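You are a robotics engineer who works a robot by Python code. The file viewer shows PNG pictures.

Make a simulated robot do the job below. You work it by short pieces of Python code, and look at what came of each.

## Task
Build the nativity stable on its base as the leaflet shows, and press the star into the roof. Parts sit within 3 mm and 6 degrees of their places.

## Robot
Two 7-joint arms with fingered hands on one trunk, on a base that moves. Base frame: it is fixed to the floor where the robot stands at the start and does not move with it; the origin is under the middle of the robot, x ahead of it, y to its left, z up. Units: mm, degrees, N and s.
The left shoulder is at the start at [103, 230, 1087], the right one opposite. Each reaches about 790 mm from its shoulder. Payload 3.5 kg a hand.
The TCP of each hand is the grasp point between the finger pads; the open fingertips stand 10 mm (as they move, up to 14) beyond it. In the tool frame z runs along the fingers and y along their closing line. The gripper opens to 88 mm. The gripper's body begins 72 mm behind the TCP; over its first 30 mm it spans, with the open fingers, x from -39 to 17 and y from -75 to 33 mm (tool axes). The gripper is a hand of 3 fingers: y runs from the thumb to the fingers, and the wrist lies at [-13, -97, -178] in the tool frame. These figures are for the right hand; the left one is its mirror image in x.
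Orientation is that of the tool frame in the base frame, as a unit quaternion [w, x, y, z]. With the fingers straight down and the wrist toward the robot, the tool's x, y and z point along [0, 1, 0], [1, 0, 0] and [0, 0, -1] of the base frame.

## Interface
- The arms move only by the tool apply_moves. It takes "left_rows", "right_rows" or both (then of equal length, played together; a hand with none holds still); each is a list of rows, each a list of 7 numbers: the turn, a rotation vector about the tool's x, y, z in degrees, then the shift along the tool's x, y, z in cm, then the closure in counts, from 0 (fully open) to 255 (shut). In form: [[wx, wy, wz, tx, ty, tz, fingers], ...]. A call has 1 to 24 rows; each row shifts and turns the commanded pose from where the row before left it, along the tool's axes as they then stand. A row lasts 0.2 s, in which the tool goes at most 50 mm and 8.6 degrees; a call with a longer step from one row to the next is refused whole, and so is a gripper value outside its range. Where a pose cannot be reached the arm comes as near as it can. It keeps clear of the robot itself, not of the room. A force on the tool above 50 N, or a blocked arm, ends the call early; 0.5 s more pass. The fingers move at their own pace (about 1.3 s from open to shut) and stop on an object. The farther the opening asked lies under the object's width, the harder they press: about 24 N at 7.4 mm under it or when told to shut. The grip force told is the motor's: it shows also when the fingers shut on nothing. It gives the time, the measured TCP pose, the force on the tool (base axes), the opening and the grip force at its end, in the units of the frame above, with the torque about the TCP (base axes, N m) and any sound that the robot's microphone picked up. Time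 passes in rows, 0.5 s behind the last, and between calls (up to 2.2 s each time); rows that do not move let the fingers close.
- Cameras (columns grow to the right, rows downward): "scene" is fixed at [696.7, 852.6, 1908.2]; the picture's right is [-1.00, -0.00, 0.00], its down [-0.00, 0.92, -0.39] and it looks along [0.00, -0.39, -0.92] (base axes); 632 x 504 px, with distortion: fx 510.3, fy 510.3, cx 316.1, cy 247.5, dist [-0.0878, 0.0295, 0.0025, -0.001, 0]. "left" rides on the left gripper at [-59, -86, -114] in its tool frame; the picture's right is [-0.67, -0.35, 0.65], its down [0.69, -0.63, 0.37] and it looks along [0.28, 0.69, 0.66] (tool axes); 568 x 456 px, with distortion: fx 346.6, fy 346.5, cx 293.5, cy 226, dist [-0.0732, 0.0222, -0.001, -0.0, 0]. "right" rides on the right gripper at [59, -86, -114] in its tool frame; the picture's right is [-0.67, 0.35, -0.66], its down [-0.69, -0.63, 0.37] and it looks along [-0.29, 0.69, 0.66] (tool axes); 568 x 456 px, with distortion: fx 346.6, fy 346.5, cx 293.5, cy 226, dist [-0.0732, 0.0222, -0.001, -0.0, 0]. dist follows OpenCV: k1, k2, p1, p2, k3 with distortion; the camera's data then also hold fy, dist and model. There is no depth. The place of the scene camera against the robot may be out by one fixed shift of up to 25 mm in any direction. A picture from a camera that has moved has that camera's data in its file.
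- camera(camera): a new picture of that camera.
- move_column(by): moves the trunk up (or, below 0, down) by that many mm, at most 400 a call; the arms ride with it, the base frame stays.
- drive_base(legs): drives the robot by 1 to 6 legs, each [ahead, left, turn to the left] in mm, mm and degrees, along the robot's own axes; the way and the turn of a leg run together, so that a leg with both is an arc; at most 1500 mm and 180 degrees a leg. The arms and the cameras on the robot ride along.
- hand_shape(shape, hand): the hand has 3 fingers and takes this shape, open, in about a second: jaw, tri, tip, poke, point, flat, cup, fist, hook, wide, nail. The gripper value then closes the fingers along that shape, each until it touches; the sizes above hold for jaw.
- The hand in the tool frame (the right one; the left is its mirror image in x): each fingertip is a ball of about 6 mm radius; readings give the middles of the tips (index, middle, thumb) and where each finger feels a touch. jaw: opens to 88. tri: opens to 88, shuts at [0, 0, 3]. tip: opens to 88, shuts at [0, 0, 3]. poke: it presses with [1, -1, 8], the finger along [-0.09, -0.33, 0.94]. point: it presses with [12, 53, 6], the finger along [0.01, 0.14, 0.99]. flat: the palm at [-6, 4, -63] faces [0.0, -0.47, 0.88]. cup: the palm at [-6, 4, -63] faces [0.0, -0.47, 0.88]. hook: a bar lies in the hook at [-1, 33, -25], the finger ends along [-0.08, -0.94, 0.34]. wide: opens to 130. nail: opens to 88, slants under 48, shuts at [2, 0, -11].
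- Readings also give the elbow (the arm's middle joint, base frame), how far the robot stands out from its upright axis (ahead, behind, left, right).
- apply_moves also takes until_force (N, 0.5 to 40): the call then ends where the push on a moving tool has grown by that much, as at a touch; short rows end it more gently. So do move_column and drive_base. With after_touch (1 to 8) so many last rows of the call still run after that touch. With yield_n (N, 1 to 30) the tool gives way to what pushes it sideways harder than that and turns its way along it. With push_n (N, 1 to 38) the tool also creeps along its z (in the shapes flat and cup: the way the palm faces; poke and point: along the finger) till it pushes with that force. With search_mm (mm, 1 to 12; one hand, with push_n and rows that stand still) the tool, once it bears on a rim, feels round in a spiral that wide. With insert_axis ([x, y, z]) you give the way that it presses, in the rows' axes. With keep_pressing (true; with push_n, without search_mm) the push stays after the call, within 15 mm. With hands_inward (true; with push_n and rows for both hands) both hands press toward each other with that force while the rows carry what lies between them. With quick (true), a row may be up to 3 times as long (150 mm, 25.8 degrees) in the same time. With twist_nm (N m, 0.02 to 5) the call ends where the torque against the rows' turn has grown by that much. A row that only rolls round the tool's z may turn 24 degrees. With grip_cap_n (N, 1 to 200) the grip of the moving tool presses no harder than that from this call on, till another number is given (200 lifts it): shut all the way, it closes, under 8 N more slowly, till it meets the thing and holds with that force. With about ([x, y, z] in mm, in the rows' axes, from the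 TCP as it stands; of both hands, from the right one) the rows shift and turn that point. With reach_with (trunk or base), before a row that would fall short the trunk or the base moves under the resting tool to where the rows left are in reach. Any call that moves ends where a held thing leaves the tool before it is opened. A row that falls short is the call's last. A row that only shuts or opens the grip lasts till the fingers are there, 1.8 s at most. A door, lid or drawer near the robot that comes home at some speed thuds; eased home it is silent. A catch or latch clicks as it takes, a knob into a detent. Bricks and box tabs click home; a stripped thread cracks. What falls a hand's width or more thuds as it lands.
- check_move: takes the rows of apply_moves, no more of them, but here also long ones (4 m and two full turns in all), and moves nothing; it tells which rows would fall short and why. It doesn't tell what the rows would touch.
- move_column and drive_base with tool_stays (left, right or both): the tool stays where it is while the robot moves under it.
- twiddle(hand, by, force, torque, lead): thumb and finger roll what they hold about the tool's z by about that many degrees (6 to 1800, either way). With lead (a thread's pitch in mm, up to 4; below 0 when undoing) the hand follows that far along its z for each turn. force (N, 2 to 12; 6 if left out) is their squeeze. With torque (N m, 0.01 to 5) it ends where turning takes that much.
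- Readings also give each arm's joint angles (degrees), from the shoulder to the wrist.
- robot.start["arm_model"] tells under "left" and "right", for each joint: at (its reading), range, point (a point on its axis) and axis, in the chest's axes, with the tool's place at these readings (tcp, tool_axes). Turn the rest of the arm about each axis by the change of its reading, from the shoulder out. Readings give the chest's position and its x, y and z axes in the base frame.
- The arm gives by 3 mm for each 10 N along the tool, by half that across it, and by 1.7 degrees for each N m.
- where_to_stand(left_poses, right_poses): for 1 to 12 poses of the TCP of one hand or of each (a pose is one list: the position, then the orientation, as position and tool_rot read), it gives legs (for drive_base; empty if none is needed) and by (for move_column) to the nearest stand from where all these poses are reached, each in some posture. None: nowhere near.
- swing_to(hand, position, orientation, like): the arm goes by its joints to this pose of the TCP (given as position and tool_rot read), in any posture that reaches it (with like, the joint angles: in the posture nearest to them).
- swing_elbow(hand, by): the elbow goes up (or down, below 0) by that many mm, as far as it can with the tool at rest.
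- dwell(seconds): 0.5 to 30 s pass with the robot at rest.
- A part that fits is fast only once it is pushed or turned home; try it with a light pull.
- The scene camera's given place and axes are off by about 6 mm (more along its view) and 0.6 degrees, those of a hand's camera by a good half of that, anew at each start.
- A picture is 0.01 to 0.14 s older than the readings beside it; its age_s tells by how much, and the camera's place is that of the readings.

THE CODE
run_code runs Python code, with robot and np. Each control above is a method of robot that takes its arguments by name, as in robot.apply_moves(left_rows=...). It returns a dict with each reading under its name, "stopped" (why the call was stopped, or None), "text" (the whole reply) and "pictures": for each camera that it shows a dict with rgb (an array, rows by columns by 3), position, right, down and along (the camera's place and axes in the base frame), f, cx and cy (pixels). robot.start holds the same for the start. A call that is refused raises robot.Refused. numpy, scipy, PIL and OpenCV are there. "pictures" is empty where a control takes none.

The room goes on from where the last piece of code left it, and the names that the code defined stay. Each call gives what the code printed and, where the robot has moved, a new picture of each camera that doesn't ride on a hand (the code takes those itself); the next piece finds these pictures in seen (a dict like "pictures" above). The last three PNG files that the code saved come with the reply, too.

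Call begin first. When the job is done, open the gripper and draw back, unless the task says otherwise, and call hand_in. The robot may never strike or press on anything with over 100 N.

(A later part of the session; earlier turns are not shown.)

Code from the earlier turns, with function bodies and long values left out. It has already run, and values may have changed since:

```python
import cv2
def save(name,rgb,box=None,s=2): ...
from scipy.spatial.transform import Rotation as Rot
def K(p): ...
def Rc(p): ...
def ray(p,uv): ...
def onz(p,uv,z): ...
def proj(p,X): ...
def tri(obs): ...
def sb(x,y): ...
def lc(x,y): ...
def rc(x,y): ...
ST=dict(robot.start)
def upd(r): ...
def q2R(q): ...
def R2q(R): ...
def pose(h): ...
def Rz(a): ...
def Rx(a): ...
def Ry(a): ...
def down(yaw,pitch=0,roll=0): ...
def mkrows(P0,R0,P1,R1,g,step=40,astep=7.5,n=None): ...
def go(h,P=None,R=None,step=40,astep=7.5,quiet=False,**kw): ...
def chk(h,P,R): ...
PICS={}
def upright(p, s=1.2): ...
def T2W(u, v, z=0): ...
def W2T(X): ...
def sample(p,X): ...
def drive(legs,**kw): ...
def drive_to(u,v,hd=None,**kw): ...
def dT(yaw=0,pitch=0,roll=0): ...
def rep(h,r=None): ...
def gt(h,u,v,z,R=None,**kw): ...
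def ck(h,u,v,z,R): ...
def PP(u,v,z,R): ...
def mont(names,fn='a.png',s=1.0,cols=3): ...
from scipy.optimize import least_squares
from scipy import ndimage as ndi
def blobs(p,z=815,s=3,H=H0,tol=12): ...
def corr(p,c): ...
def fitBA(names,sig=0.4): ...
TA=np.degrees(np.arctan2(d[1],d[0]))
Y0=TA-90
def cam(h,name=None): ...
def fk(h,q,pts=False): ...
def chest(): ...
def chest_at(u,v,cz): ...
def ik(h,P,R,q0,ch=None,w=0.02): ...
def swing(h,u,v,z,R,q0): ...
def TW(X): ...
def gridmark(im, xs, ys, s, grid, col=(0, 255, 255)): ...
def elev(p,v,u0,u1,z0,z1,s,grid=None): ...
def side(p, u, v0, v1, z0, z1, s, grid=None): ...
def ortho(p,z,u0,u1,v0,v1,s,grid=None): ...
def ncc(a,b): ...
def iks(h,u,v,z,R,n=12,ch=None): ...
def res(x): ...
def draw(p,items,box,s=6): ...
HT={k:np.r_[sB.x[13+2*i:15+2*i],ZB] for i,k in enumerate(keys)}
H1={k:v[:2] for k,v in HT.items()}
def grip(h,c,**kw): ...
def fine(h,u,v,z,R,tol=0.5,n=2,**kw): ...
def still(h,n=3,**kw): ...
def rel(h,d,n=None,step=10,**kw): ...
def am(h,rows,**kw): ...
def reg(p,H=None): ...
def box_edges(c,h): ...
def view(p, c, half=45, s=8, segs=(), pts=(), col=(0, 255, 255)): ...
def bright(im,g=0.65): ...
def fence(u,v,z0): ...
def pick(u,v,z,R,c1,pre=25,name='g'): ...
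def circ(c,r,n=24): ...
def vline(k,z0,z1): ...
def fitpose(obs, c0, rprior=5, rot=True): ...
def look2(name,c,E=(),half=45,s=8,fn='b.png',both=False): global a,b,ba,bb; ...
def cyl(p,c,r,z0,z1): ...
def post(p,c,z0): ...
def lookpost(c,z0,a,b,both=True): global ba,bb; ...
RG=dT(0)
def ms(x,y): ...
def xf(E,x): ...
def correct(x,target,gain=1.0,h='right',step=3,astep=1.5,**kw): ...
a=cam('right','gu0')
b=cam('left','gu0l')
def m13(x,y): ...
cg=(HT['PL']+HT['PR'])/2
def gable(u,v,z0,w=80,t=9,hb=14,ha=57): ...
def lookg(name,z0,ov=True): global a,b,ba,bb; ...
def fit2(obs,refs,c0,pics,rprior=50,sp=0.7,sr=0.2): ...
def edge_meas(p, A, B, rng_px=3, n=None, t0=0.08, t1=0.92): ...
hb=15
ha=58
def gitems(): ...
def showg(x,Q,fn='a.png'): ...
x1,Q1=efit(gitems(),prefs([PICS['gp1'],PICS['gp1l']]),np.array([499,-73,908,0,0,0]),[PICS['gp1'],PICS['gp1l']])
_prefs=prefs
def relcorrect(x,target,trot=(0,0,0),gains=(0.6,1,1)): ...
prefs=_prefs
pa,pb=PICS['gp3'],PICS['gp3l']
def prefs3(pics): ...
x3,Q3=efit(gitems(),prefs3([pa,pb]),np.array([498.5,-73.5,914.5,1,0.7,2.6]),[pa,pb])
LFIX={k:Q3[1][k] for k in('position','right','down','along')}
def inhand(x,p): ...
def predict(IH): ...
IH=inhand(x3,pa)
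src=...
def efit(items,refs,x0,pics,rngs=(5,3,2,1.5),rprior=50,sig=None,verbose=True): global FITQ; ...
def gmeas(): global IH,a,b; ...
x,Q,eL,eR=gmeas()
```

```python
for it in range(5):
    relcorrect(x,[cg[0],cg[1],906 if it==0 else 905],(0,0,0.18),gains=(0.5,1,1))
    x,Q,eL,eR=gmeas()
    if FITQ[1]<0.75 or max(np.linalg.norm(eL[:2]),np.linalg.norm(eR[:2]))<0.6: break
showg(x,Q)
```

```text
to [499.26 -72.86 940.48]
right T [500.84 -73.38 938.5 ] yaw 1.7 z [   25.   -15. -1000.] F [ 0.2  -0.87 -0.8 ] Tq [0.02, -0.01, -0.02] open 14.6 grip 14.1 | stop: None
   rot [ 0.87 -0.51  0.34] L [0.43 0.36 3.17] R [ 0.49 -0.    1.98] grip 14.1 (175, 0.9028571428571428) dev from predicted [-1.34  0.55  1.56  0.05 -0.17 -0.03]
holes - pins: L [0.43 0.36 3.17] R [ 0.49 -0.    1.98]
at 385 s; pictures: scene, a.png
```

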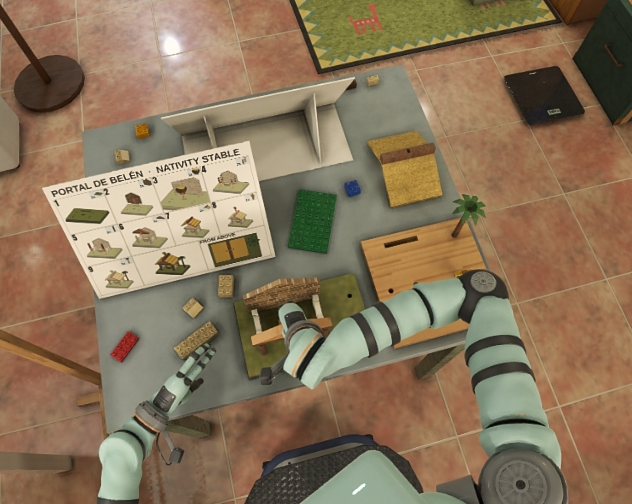

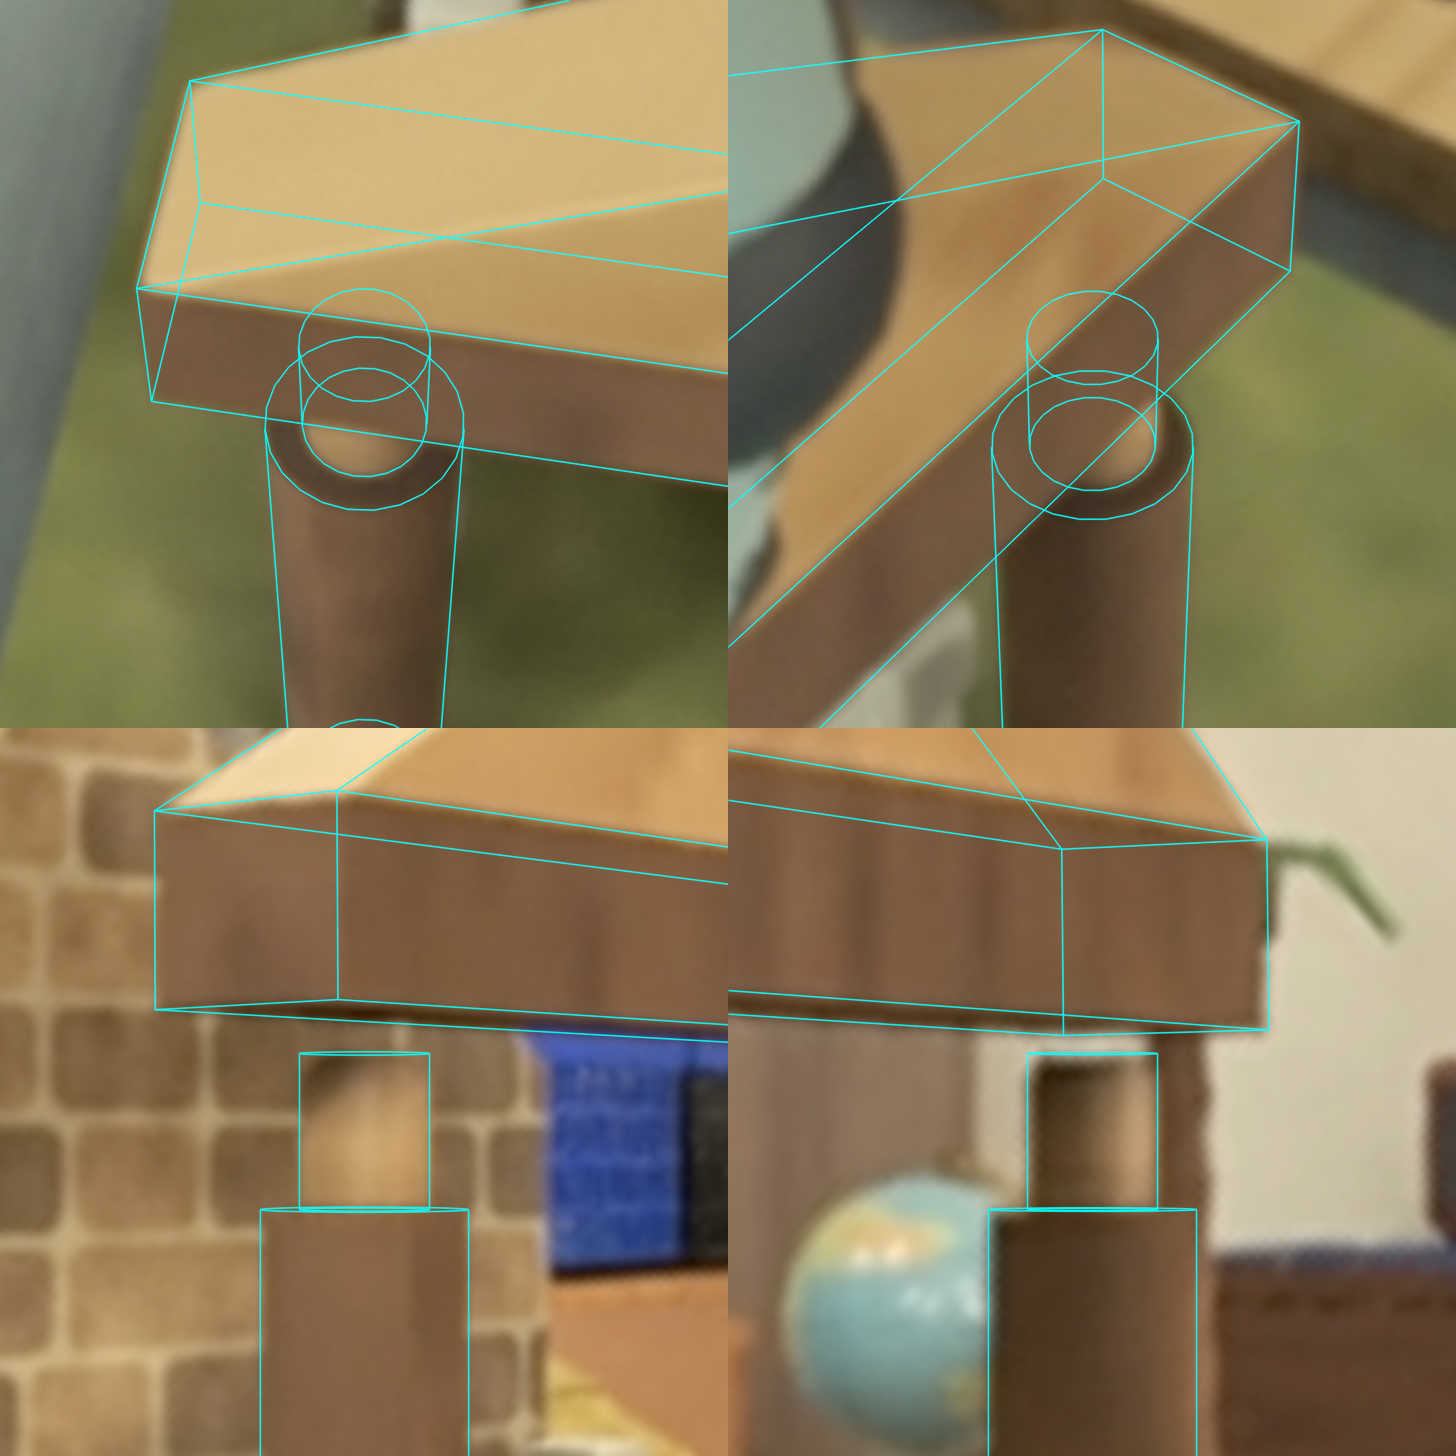

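```python
r=rel('right',[-0.4,-0.15,-6],n=3)
x,Q,eL,eR=gmeas();showg(x,Q)
```

```text
right T [501.03 -72.61 933.5 ] yaw 1.7 z [   24.   -17. -1000.] F [ 0.07  0.7  -0.1 ] Tq [0.0, 0.03, 0.03] open 14.6 grip 14.1 | stop: None
   rot [ 0.92 -0.41  0.6 ] L [ 0.43  0.97 -3.32] R [ 0.5   0.02 -4.28] grip 14.1 (175, 0.8285714285714286) dev from predicted [-0.18 -0.39 -1.38  0.17  0.09  0.26]
holes - pins: L [ 0.43  0.97 -3.32] R [ 0.5   0.02 -4.28]
at 386 s; pictures: scene, a.png
```

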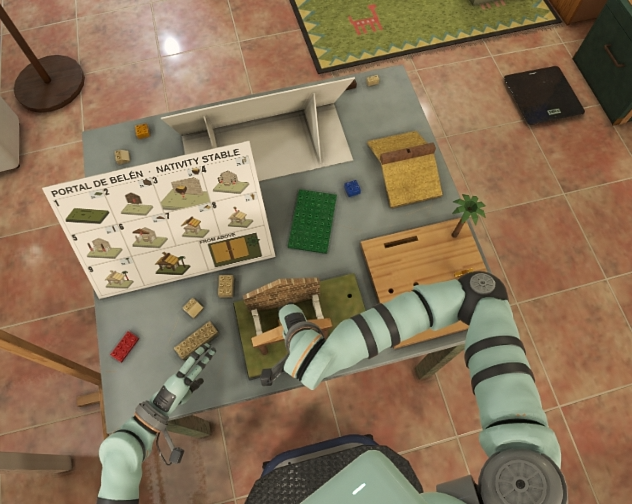

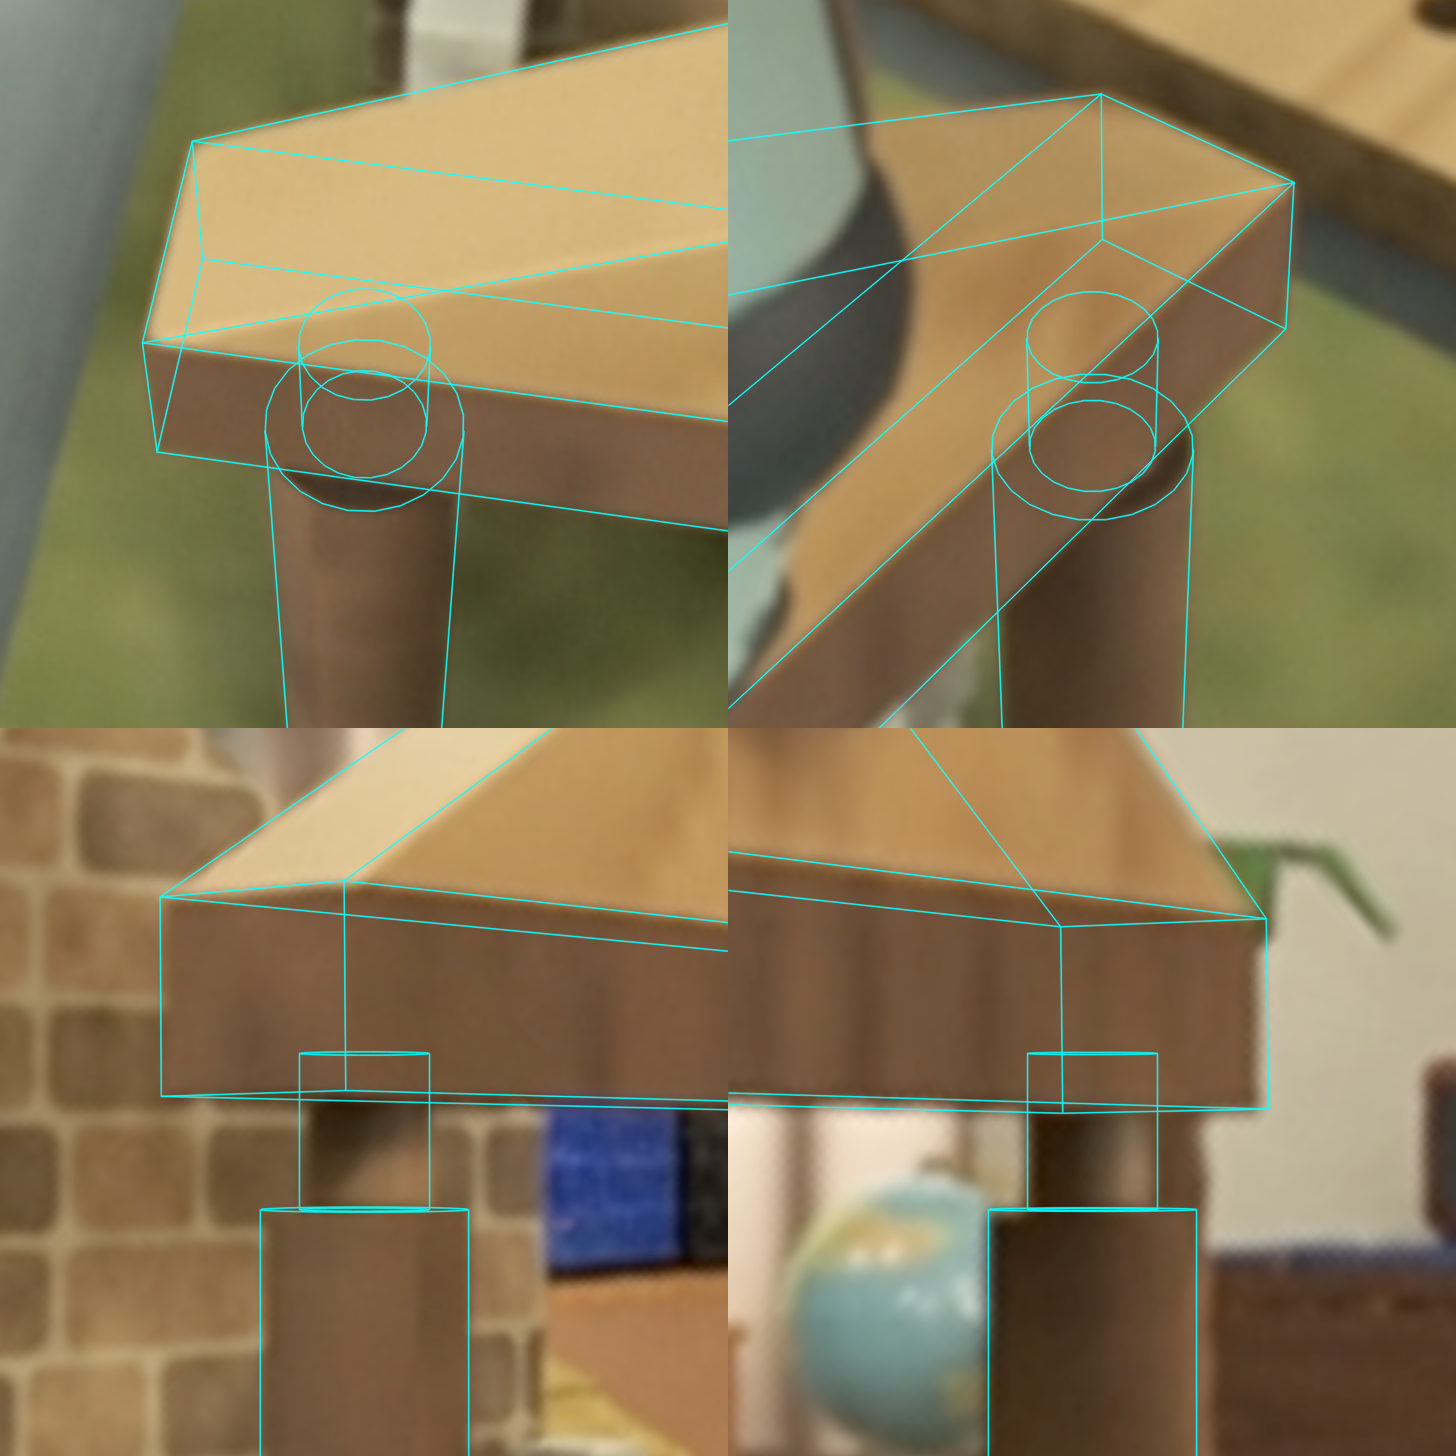

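```python
r=rel('right',[0,0,-12],step=1.3,until_force=6)
x,Q,eL,eR=gmeas()
if eL[2]<-10.5 and eR[2]<-10.5:
    grip('right',140)
    IH0=IH;xs=x.copy()
    rel('right',[0,0,50],step=10)
    a=cam('right');b=cam('left');b.update(LFIX)
    x,Q=efit(gitems(),prefs([a,b]),xs,[a,b],sig=[(0.7,0.2),(0.1,0.02)])
showg(x,Q)
```

```text
> stopped in row 10 (right hand): the force on the tool changed by as much as was asked; the commanded pose now lies on the row's line, as far along as the tool got
right T [500.3  -72.63 924.7 ] yaw 1.7 z [   24.   -17. -1000.] F [-0.61  0.46  1.6 ] Tq [-0.01, 0.02, 0.0] open 14.7 grip 14.7 | stop: stopped in row 10 (right hand): the force on the tool changed by as much as was asked; the commanded pose now lies on the row's line, as far along as the tool got
   rot [1.71 0.15 0.68] L [  0.53   0.58 -12.16] R [  0.6   -0.58 -11.84] grip 14.7 (171, 0.8596491228070176) dev from predicted [ 0.83 -0.47  0.6   0.79  0.56  0.08]
right T [500.33 -72.54 924.2 ] yaw 1.7 z [   24.   -17. -1000.] F [ 0.1  -0.02 -0.2 ] Tq [0.01, 0.0, 0.0] open 39.3 grip 0.1 | stop: None
right T [501.1  -72.73 973.6 ] yaw 1.7 z [   24.   -17. -1000.] F [ 0.05 -0.63 -0.3 ] Tq [-0.01, -0.03, -0.03] open 39.6 grip 0.1 | stop: None
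pos [499.77 -72.78 890.95] rot [1.59 0.06 0.65] n,inl (173, 0.815028901734104) cam [ 0.23 -0.3   0.18  0.02 -0.03 -0.03  0.02 -0.02  0.04  0.   -0.01 -0.  ]
holes - pins: L [  0.58   0.56 -12.1 ] R [  0.65  -0.53 -11.99]
at 392 s; pictures: scene, a.png
```

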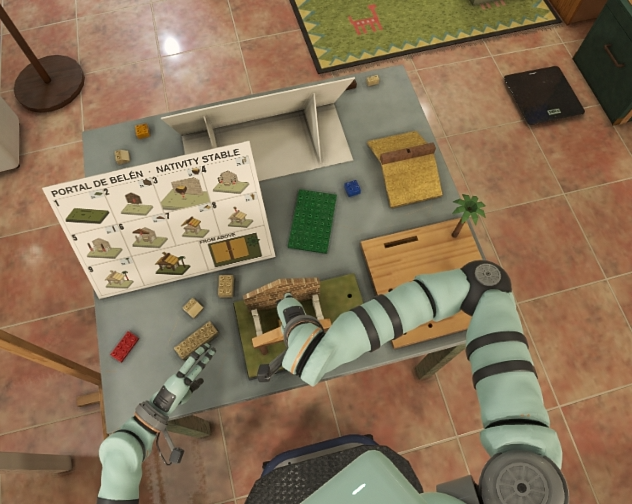

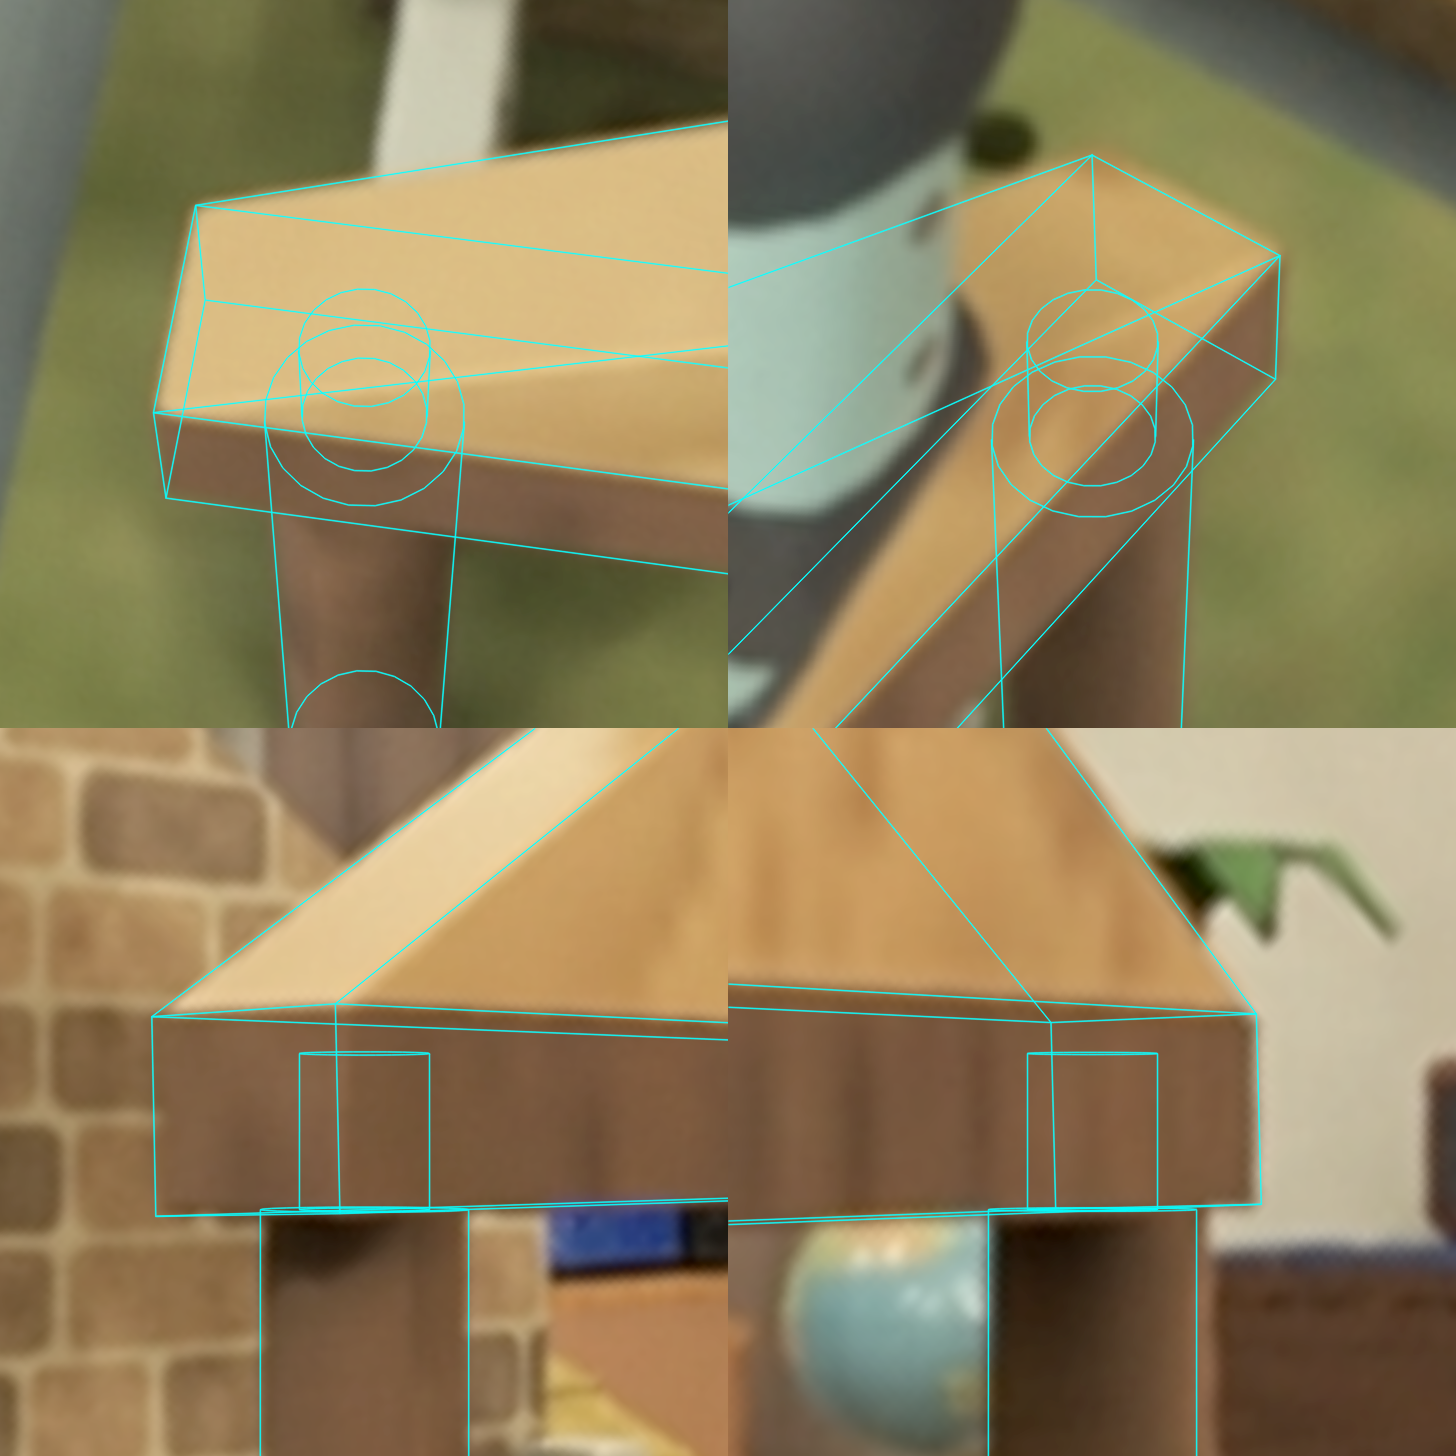

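```python
gt('right',480,-130,1040,RG)
gt('right',260,-200,1060,RG)
gt('left',720,-70,1000,dT(-40,30))
for st in[(400,290,1065),(420,290,1118),(450,290,1065)]:
    ch=chest_at(*st);print(st)
    for h,t,q0 in[('right',(130,-435,860,0),ST['right_joint angles']),('right',(130,-400,1000,0),ST['right_joint angles']),('right',(499,-122,990,90),[70,40,-57,94,110,-75,-8]),('right',(260,-200,1060,0),ST['right_joint angles']),('left',(720,-70,1000,-40,30),ST['left_joint angles'])]:
        q,e,m=ik(h,T2W(*t[:3]),dT(*t[3:]),np.array(q0,float),ch);print('  ',h,t,np.round(q),'e%.0f m%.0f'%(e,m),'elbow',np.round(W2T(ch[0]+ch[1]@fk(h,q,True)[2][3])))
```

```text
right T [ 479.26 -129.75 1040.2 ] yaw -0.1 z [    0.     2. -1000.] F [ 0.53  0.07 -0.6 ] Tq [0.02, -0.02, 0.02] open 39.6 grip 0.0 | stop: None
right T [ 260.35 -201.35 1059.1 ] yaw -0.1 z [    2.    -0. -1000.] F [ 0.17 -0.15 -0.2 ] Tq [0.03, -0.04, 0.01] open 39.6 grip 0.1 | stop: None
left T [720.6  -70.81 998.5 ] yaw -39.7 z [-323. -386. -864.] F [ 0.29 -0.48  0.1 ] Tq [0.01, -0.03, 0.02] open 87.8 grip 0.1 | stop: None
(400, 290, 1065)
   right (130, -435, 860, 0) [ 81.  52. -54.  64.  80. -72.  51.] e0 m62 elbow [  11.  -71. 1025.]
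   right (130, -400, 1000, 0) [ 91.  60. -50.  74.  94. -92.  60.] e0 m70 elbow [  -9.  -61. 1089.]
   right (499, -122, 990, 90) [ 95.  29. -48. 103. 115. -92.  29.] e0 m41 elbow [ 140. -115. 1051.]
   right (260, -200, 1060, 0) [ 121.   73.  -74.  121.  115. -102.  109.] e0 m23 elbow [ -23.  -12. 1206.]
   left (720, -70, 1000, -40, 30) [ 109.  147. -101.  141.  159.  -34.  -49.] e0 m0 elbow [ 888.  336. 1130.]
(420, 290, 1118)
   right (130, -435, 860, 0) [ 72.  42. -44.  50.  72. -66.  38.] e0 m48 elbow [  61.  -57. 1041.]
   right (130, -400, 1000, 0) [ 81.  56. -48.  69.  88. -84.  53.] e0 m67 elbow [  14.  -43. 1113.]
   right (499, -122, 990, 90) [ 83.  30. -50. 104. 110. -88.  22.] e0 m40 elbow [ 137.  -87. 1069.]
   right (260, -200, 1060, 0) [  97.   71.  -62.  122.  105. -104.  107.] e0 m22 elbow [ -20.   -6. 1198.]
   left (720, -70, 1000, -40, 30) [ 62. 134. -81. 143.  40.  22.  38.] e0 m1 elbow [ 909.  280. 1270.]
(450, 290, 1065)
   right (130, -435, 860, 0) [ 76.  53. -44.  61.  80. -73.  42.] e0 m59 elbow [  49.  -60. 1011.]
   right (130, -400, 1000, 0) [ 88.  64. -47.  72.  95. -90.  52.] e0 m69 elbow [  23.  -48. 1086.]
   right (499, -122, 990, 90) [ 92.  38. -47. 110. 120. -91.  27.] e0 m34 elbow [ 140. -107. 1053.]
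   right (260, -200, 1060, 0) [ 111.   80.  -64.  123.  116. -105.  102.] e0 m21 elbow [  -9.   11. 1178.]
   left (720, -70, 1000, -40, 30) [ 143.  147. -121.  144.  129.  -47.  -12.] e16 m0 elbow [ 959.  296. 1044.]
at 396 s; pictures: scene
```

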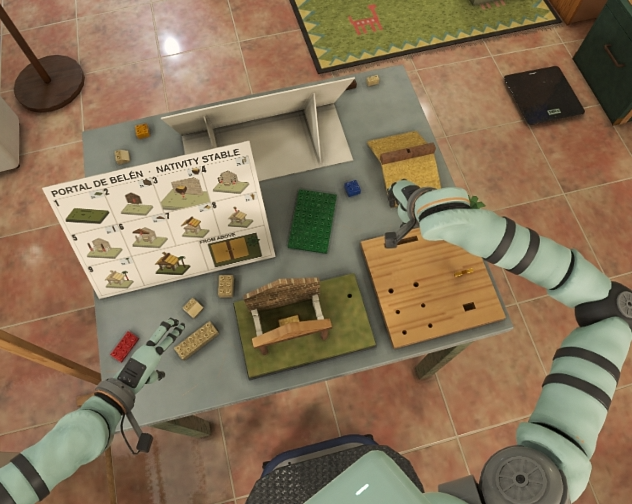

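```python
gt('left',790,-80,1070,dT(-25,20))
gt('right',300,-220,1120,RG)
r=drive_to(420,290,Y0)
r=upd(robot.move_column(by=-70)); print(r['stopped'],r['chest position'])
print(W2T([*ST['robot x, y, heading'][:2],0])); rep('left');rep('right')
grip('right',60)
gt('right',110,-370,1010,RG);cam('right','o0');print(W2T(ST['right_elbow']))
gt('right',60,-430,990,RG);cam('right','o1');print(W2T(ST['right_elbow']))
mont(['o0','o1'],cols=2,s=1.4)
```

```text
> left hand out of reach, approached as far as the arm can: row 2 (row 2: joint 3, 5 at its end (1 is at the shoulder); short by 20.0 mm and 4.0 degrees)
left T [ 752.55  -75.32 1033.3 ] yaw -32.7 z [-236. -355. -905.] F [-0.19 -0.78 -1.4 ] Tq [-0.02, -0.01, -0.03] open 87.8 grip 0.2 | stop: None
right T [ 298.76 -219.72 1120.8 ] yaw 0.5 z [   -3.    -6. -1000.] F [ 0.39 -0.1  -0.4 ] Tq [-0.02, -0.01, 0.03] open 39.6 grip 0.1 | stop: None
drive None [593.5, 943.0, -76.2] [616.0, 240.0, 593.0, 504.0]
None [597.2, 925.5, 1121.6]
[419.94 283.2    0.  ]
left T [ 670.32 -134.91  935.2 ] yaw -31.9 z [-234. -307. -922.] F [ 0.97  0.58 -0.5 ] Tq [-0.03, 0.0, 0.01] open 87.8 grip 0.1 | stop: None
right T [ 218.16 -269.   1052.7 ] yaw 0.3 z [   -7.    -7. -1000.] F [-1.09  0.99  0.2 ] Tq [0.01, -0.02, -0.01] open 39.6 grip 0.0 | stop: None
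right T [ 218.21 -270.45 1051.  ] yaw 0.5 z [   -4.    -4. -1000.] F [ 0.51 -0.02  0.2 ] Tq [0.02, 0.01, -0.01] open 66.1 grip 0.0 | stop: None
right T [ 108.24 -372.21 1010.4 ] yaw -0.0 z [    7.     5. -1000.] F [ 0.17 -0.15 -0.1 ] Tq [-0.02, -0.02, 0.0] open 66.4 grip 0.1 | stop: None
[ -20.05  -14.41 1129.5 ]
right T [  62.08 -430.53  990.9 ] yaw -0.1 z [   -5.    -5. -1000.] F [0.17 0.27 0.7 ] Tq [0.02, -0.05, 0.03] open 66.4 grip 0.0 | stop: None
[  18.74  -49.14 1121.7 ]
at 405 s; pictures: scene, a.png
```

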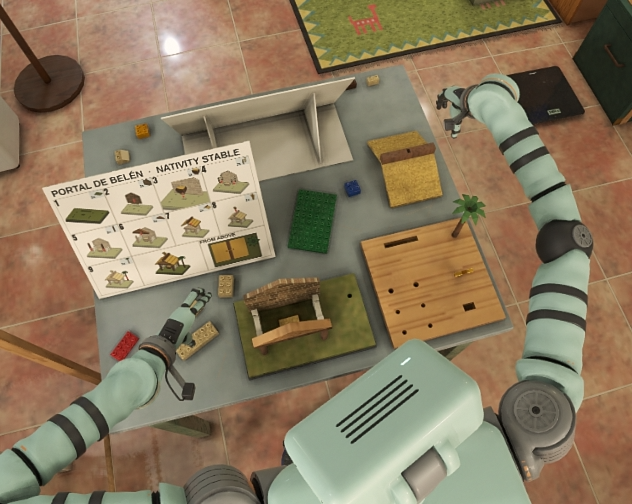

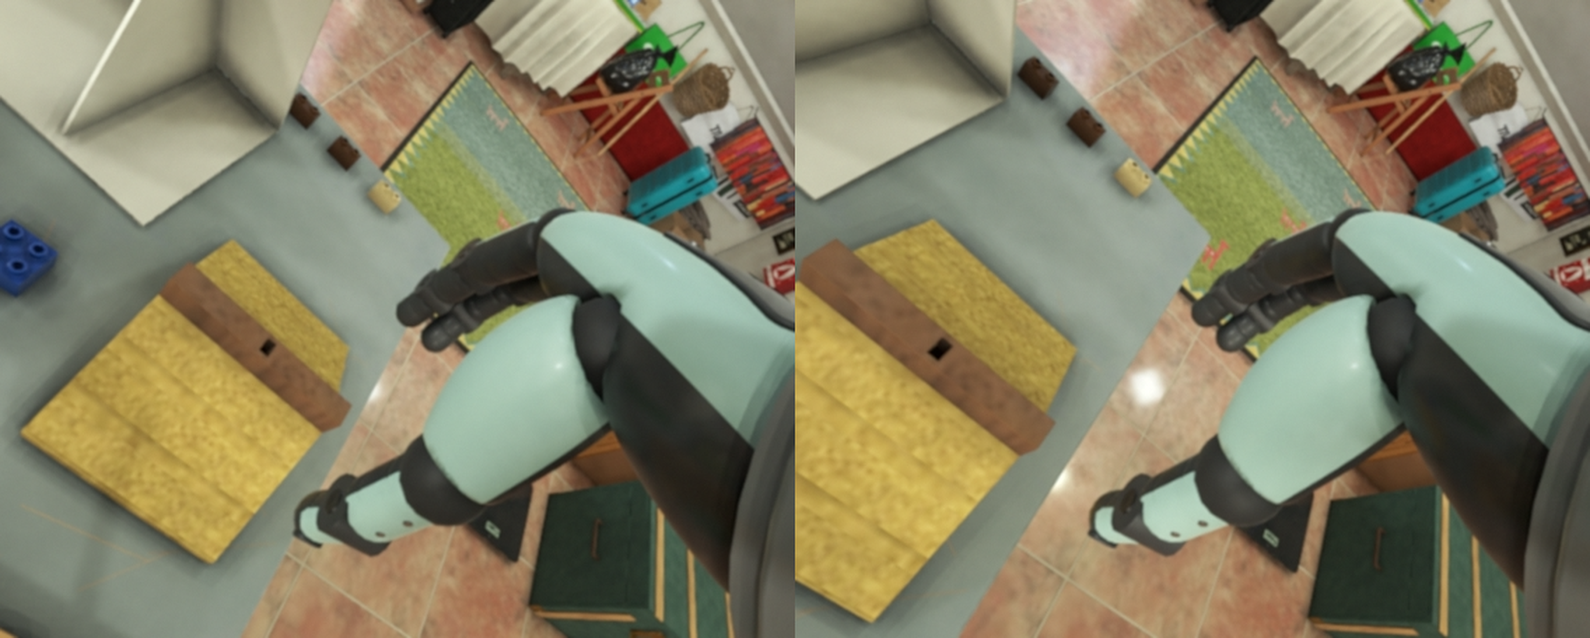

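```python
gt('right',100,-380,930,RG);cam('right','o2');print(W2T(ST['right_elbow']))
ck('right',-10,-450,880,dT(50,15))
def mm(x,y,k=0): return (x/1.4-568*k-.14,y/1.4-.14)
o0,o1=PICS['o0'],PICS['o1']
for nm,p,q in[('hole',(267,346),(939,349)),('back left eave',(234,239),(933,218)),('back right eave',(349,349),(1077,351)),('front right eave',(213,564),(873,622)),('ridge back left top',(191,263),(838,240)),('ridge back right top',(350,404),(1055,423))]:
    X,e=tri([(o0,mm(*p)),(o1,mm(*q,1))]);print(nm,W2T(X),e)
mont(['o2'],cols=1,s=2)
```

```text
right T [  99.74 -378.24  929.9 ] yaw -0.0 z [    2.    -2. -1000.] F [-0.19 -0.78  0.  ] Tq [0.02, 0.01, -0.03] open 66.4 grip 0.0 | stop: None
[ -24.52  -12.06 1088.5 ]
right hand would fall short: row 6, 7, 8 (row 6: the arm is stretched; short by 12.0 mm and 4.0 degrees; no clear posture reaches the last pose from here; it does with the base 100.0 mm ahead and 0.0 to the left and the trunk moved by -150.0; with reach_with the robot looks for a place from which the rows are in reach)
right fingertips at the last pose, as now bent (base frame): [[388.0, 116.0, 887.0], [382.0, 103.0, 887.0], [316.0, 145.0, 867.0]]
hole [ 125.67 -448.33  864.31] [0.15 0.15]
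back left eave [ 191.03 -542.03  800.63] [0.35 0.35]
back right eave [  57.22 -547.73  791.07] [0.13 0.13]
front right eave [  56.1  -349.59  788.63] [0.03 0.03]
ridge back left top [ 191.51 -456.64  864.18] [0.33 0.33]
ridge back right top [  56.34 -460.8   857.84] [0.61 0.61]
at 407 s; pictures: scene, a.png
```

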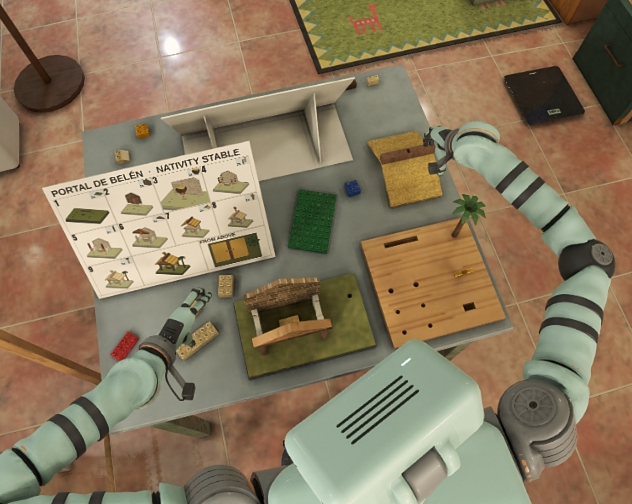

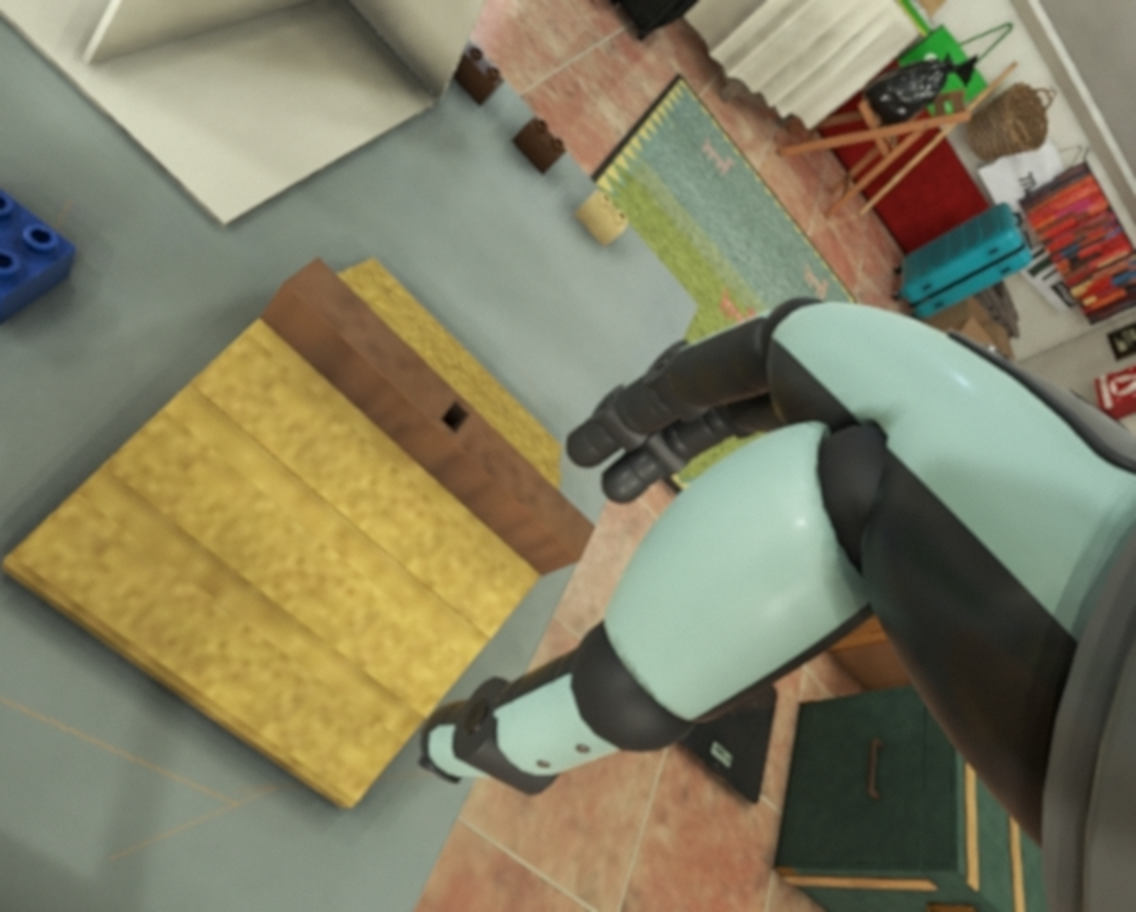

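```python
o2=PICS['o2']
def m2(x,y): return (x/2-.25,y/2-.25)
def rp(k,sx,sy,th):
    L,w,h,S,D=th
    return np.array({'top':(sx*L,sy*w,0),'bot':(sx*L,sy*w,-h),'eave':(sx*L,sy*S,-D),'hole':(0,0,0)}[k],float)
ob=[(2,m2(*uv),k) for uv,k in[((319,258),('top',1,-1)),((281,285),('top',1,1)),((261,319),('bot',1,1)),((597,527),('top',-1,-1)),((576,565),('top',-1,1)),((540,575),('bot',-1,1)),((5,563),('eave',1,1)),((350,805),('eave',-1,1)),((374,257),('eave',1,-1)),((455,416),('hole',0,0))]]
ob+=[(0,mm(*uv),k) for uv,k in[((191,263),('top',1,-1)),((162,295),('bot',1,1)),((350,404),('top',-1,-1)),((337,428),('top',-1,1)),((321,432),('bot',-1,1)),((21,432),('eave',1,1)),((213,564),('eave',-1,1)),((234,239),('eave',1,-1)),((349,349),('eave',-1,-1)),((267,346),('hole',0,0))]]
ob+=[(1,mm(*uv,1),k) for uv,k in[((838,240),('top',1,-1)),((1055,423),('top',-1,-1)),((1040,449),('top',-1,1)),((1020,453),('bot',-1,1)),((933,218),('eave',1,-1)),((1077,351),('eave',-1,-1)),((873,622),('eave',-1,1)),((939,349),('hole',0,0))]]
def f(x):
    Q=[corr(p,x[9+6*i:15+6*i]) for i,p in enumerate([o0,o1,o2])]
    return np.r_[np.concatenate([(proj(Q[i],T2W(*(x[:3]+Rz(x[3])@rp(*k,x[4:9]))))[0]-uv)/.5 for i,uv,k in ob]),x[9:]/np.tile([.8]*3+[.2]*3,3)]
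s=least_squares(f,np.r_[125,-448,863,0,68,9,20,98,68,np.zeros(18)]);print(s.x[:4],s.x[4:9],np.sqrt(np.mean(s.fun**2)));print(s.fun[:56].reshape(-1,2).T*.5)
RX=s.x[:4].copy();RT=s.x[4:9].copy();print('slope',np.degrees(np.arctan((RT[4]-RT[2])/(RT[3]-RT[1]))))
mont([ortho(corr(p,s.x[9+6*i:15+6*i]),RX[2],105,145,-468,-428,12,5) for i,p in enumerate([o0,o1,o2])],cols=3)
```

```text
[ 125.19 -447.94  863.63    0.28] [67.03  8.93 21.01 99.62 72.32] 1.5459535485192244
[[-0.08  1.38 -0.1  -1.65  0.55  0.73 -0.55  0.63 -0.42 -0.59 -0.03 -1.59  0.73  1.51  0.65  0.27 -0.76 -0.79 -0.29  0.32 -0.14  0.38 -2.39  0.13  0.41  0.21
  -0.06  1.35]
 [ 0.53 -0.02 -0.24 -0.2  -1.66  0.38 -0.73  0.75  0.27  0.99 -0.38 -0.15  0.97 -1.15  0.72 -0.6  -0.48  0.52 -0.67  1.28 -0.26 -1.07 -0.17  1.81  0.78 -1.66
   0.07  0.37]]
slope 29.49920940445262
at 407 s; pictures: a.png
```

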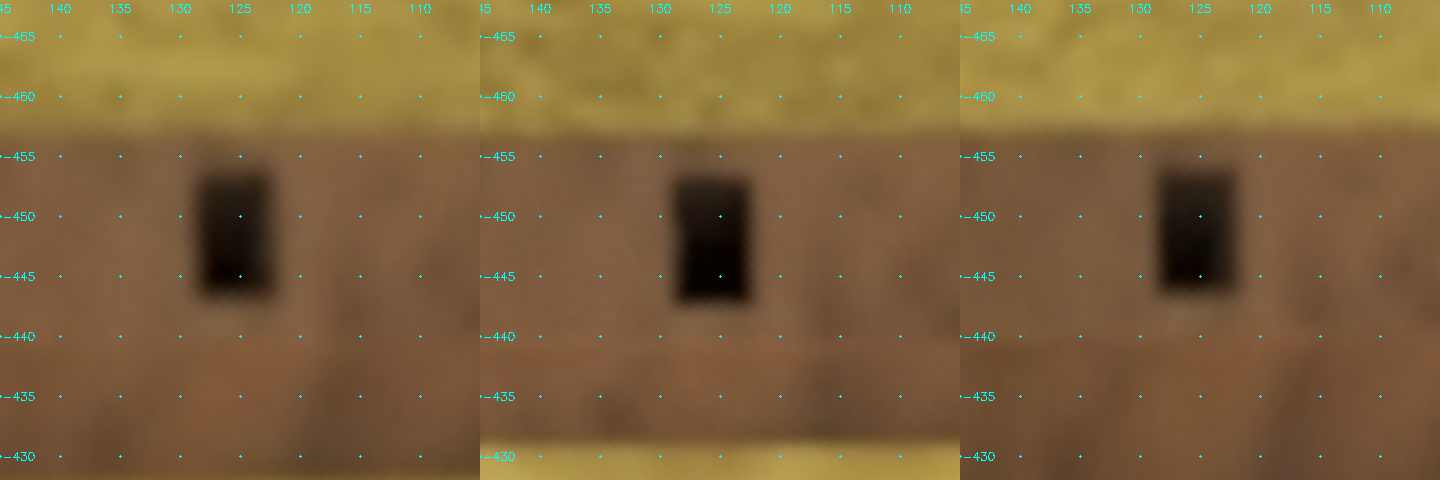

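```python
RR=dT(0.3)
gt('right',126.5,-448,910,RR); grip('right',135)
fine('right',126.5,-448,885,RR)
r=gt('right',126.5,-448,856,RR,step=6,until_force=4)
fine('right',126.5,-448,856,RR); print(W2T(ST['right_elbow']))
cam('right','og0')
grip('right',190);grip('right',226);r=still('right',5);print(r.get('right_touch'),r['right_fingertips']);cam('right','og1')
rel('right',[0,0,10],step=2.5)
r=upd(robot.dwell(seconds=2.0));print(r['right_opening'],r['right_grip_force'],r['right_touch'],r['right_mean force']);cam('right','og2')
mont(['og0','og1','og2'],cols=3)
```

```text
right T [ 125.66 -447.91  908.8 ] yaw 0.3 z [    2.     2. -1000.] F [-0.53  0.34  0.2 ] Tq [-0.04, -0.02, 0.0] open 66.4 grip 0.0 | stop: None
right T [ 127.27 -448.52  908.4 ] yaw 0.3 z [    0.     2. -1000.] F [-0.53  0.34  1.  ] Tq [0.02, -0.01, 0.01] open 40.9 grip 0.1 | stop: None
right T [ 126.22 -449.39  884.4 ] yaw 0.5 z [   -1.    -6. -1000.] F [-0.15  0.24 -0.9 ] Tq [0.01, 0.06, -0.01] open 40.9 grip 0.1 | stop: None
right T [ 126.37 -447.57  855.1 ] yaw 0.1 z [    0.     0. -1000.] F [ 0.05 -0.63  0.4 ] Tq [0.01, 0.0, 0.0] open 40.9 grip 0.1 | stop: None
right T [ 127.63 -449.12  856.7 ] yaw 0.1 z [   -2.     4. -1000.] F [ 0.78 -0.19  0.5 ] Tq [0.03, -0.02, 0.03] open 40.9 grip 0.0 | stop: None
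[  69.3   -64.64 1058.7 ]
right T [ 127.75 -449.05  856.7 ] yaw 0.2 z [   -2.     4. -1000.] F [-1.02  0.05  0.2 ] Tq [0.0, -0.01, 0.02] open 21.6 grip 0.0 | stop: None
right T [ 127.51 -448.78  856.2 ] yaw 0.2 z [   -2.     2. -1000.] F [-0.09 -1.63  0.5 ] Tq [0.01, 0.02, -0.04] open 13.2 grip 15.1 | stop: None
right T [ 127.7  -448.83  856.4 ] yaw 0.2 z [   -2.     2. -1000.] F [ 0.51  0.39 -0.1 ] Tq [-0.02, -0.01, -0.01] open 13.3 grip 10.6 | stop: None
[[4.7, 8.2, 2.6], [-9.0, 7.9, 2.4], [0.6, -10.1, 2.4]] [[5.2, 12.5, 2.7], [-9.0, 11.5, 3.4], [-0.4, -13.6, 1.7]]
right T [ 125.25 -449.56  867.1 ] yaw 0.2 z [   -2.     2. -1000.] F [ 0.99 -0.14 -0.4 ] Tq [0.01, 0.0, 0.02] open 14.6 grip 14.3 | stop: None
13.2 10.0 [[5.2, 9.3, 2.9], [-9.2, 8.0, 3.1], [1.0, -9.7, 1.8]] [-0.02, 0.02, -1.18]
at 422 s; pictures: scene, a.png
```

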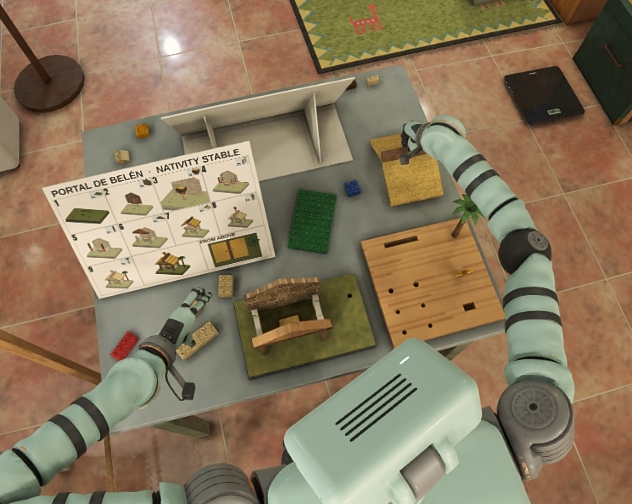

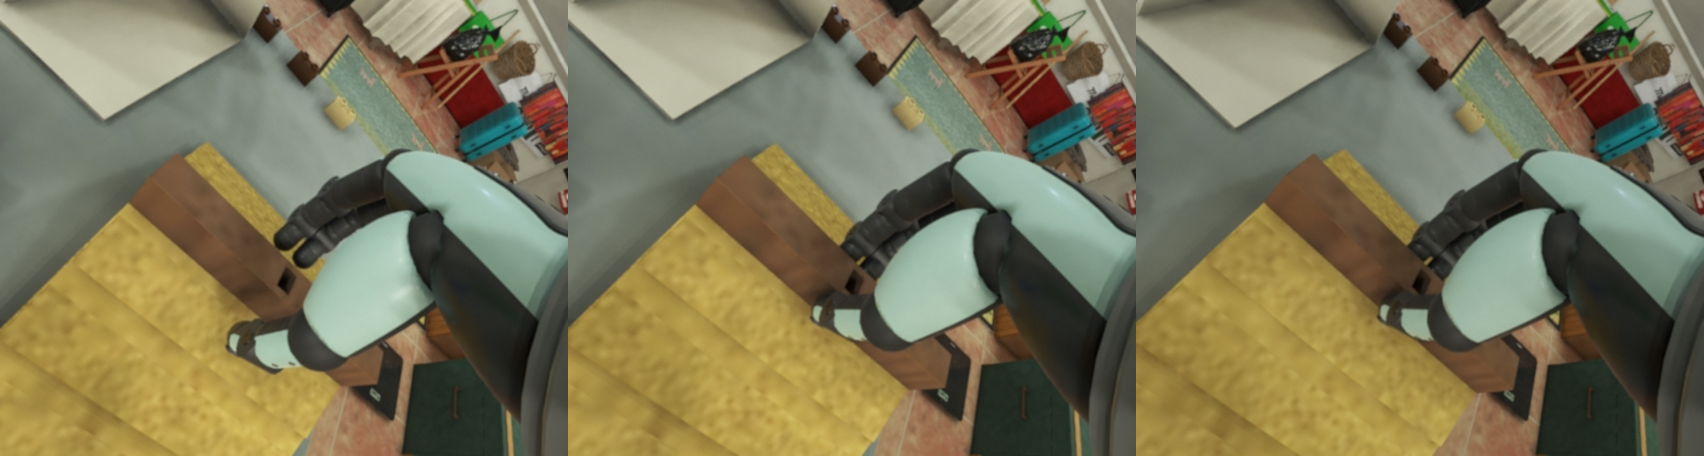

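```python
gt('right',130,-445,950,RR,step=12)
gt('right',170,-420,1030,RR,step=15)
gt('right',250,-330,1040,RR,step=15)
print(ST['right_touch'],ST['right_grip_force'],W2T(ST['right_elbow']))
r=upd(robot.move_column(by=70,tool_stays='right')); print(r['stopped'],r['chest position']);rep('left');rep('right')
cam('right','og3');mont(['og2','og3'],cols=2)
```

```text
right T [ 131.04 -443.68  950.2 ] yaw 0.2 z [   -2.     2. -1000.] F [ 0.22 -1.19 -1.4 ] Tq [-0.02, -0.04, -0.01] open 13.3 grip 9.8 | stop: None
right T [ 171.41 -419.57 1030.8 ] yaw 0.1 z [    2.    -2. -1000.] F [ 0.05  0.19 -1.1 ] Tq [-0.01, 0.05, -0.03] open 13.2 grip 10.4 | stop: None
right T [ 249.15 -328.17 1039.2 ] yaw 0.1 z [    2.    -2. -1000.] F [ 0.07 -0.12 -0.6 ] Tq [0.0, 0.02, 0.01] open 13.2 grip 10.1 | stop: None
[[5.0, 7.7, 2.8], [-9.0, 8.0, 2.8], [0.7, -10.1, 2.6]] 10.1 [  23.11  -51.05 1150.2 ]
None [592.9, 946.8, 1189.7]
left T [ 671.41 -135.07 1003.2 ] yaw -31.8 z [-240. -303. -922.] F [-0.92 -0.39 -0.2 ] Tq [0.0, -0.02, 0.02] open 87.8 grip 0.0 | stop: None
right T [ 249.51 -328.78 1038.9 ] yaw 0.1 z [    0.     0. -1000.] F [-0.87  0.22 -1.1 ] Tq [-0.01, 0.01, 0.01] open 13.2 grip 9.9 | stop: None
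at 430 s; pictures: scene, a.png
```

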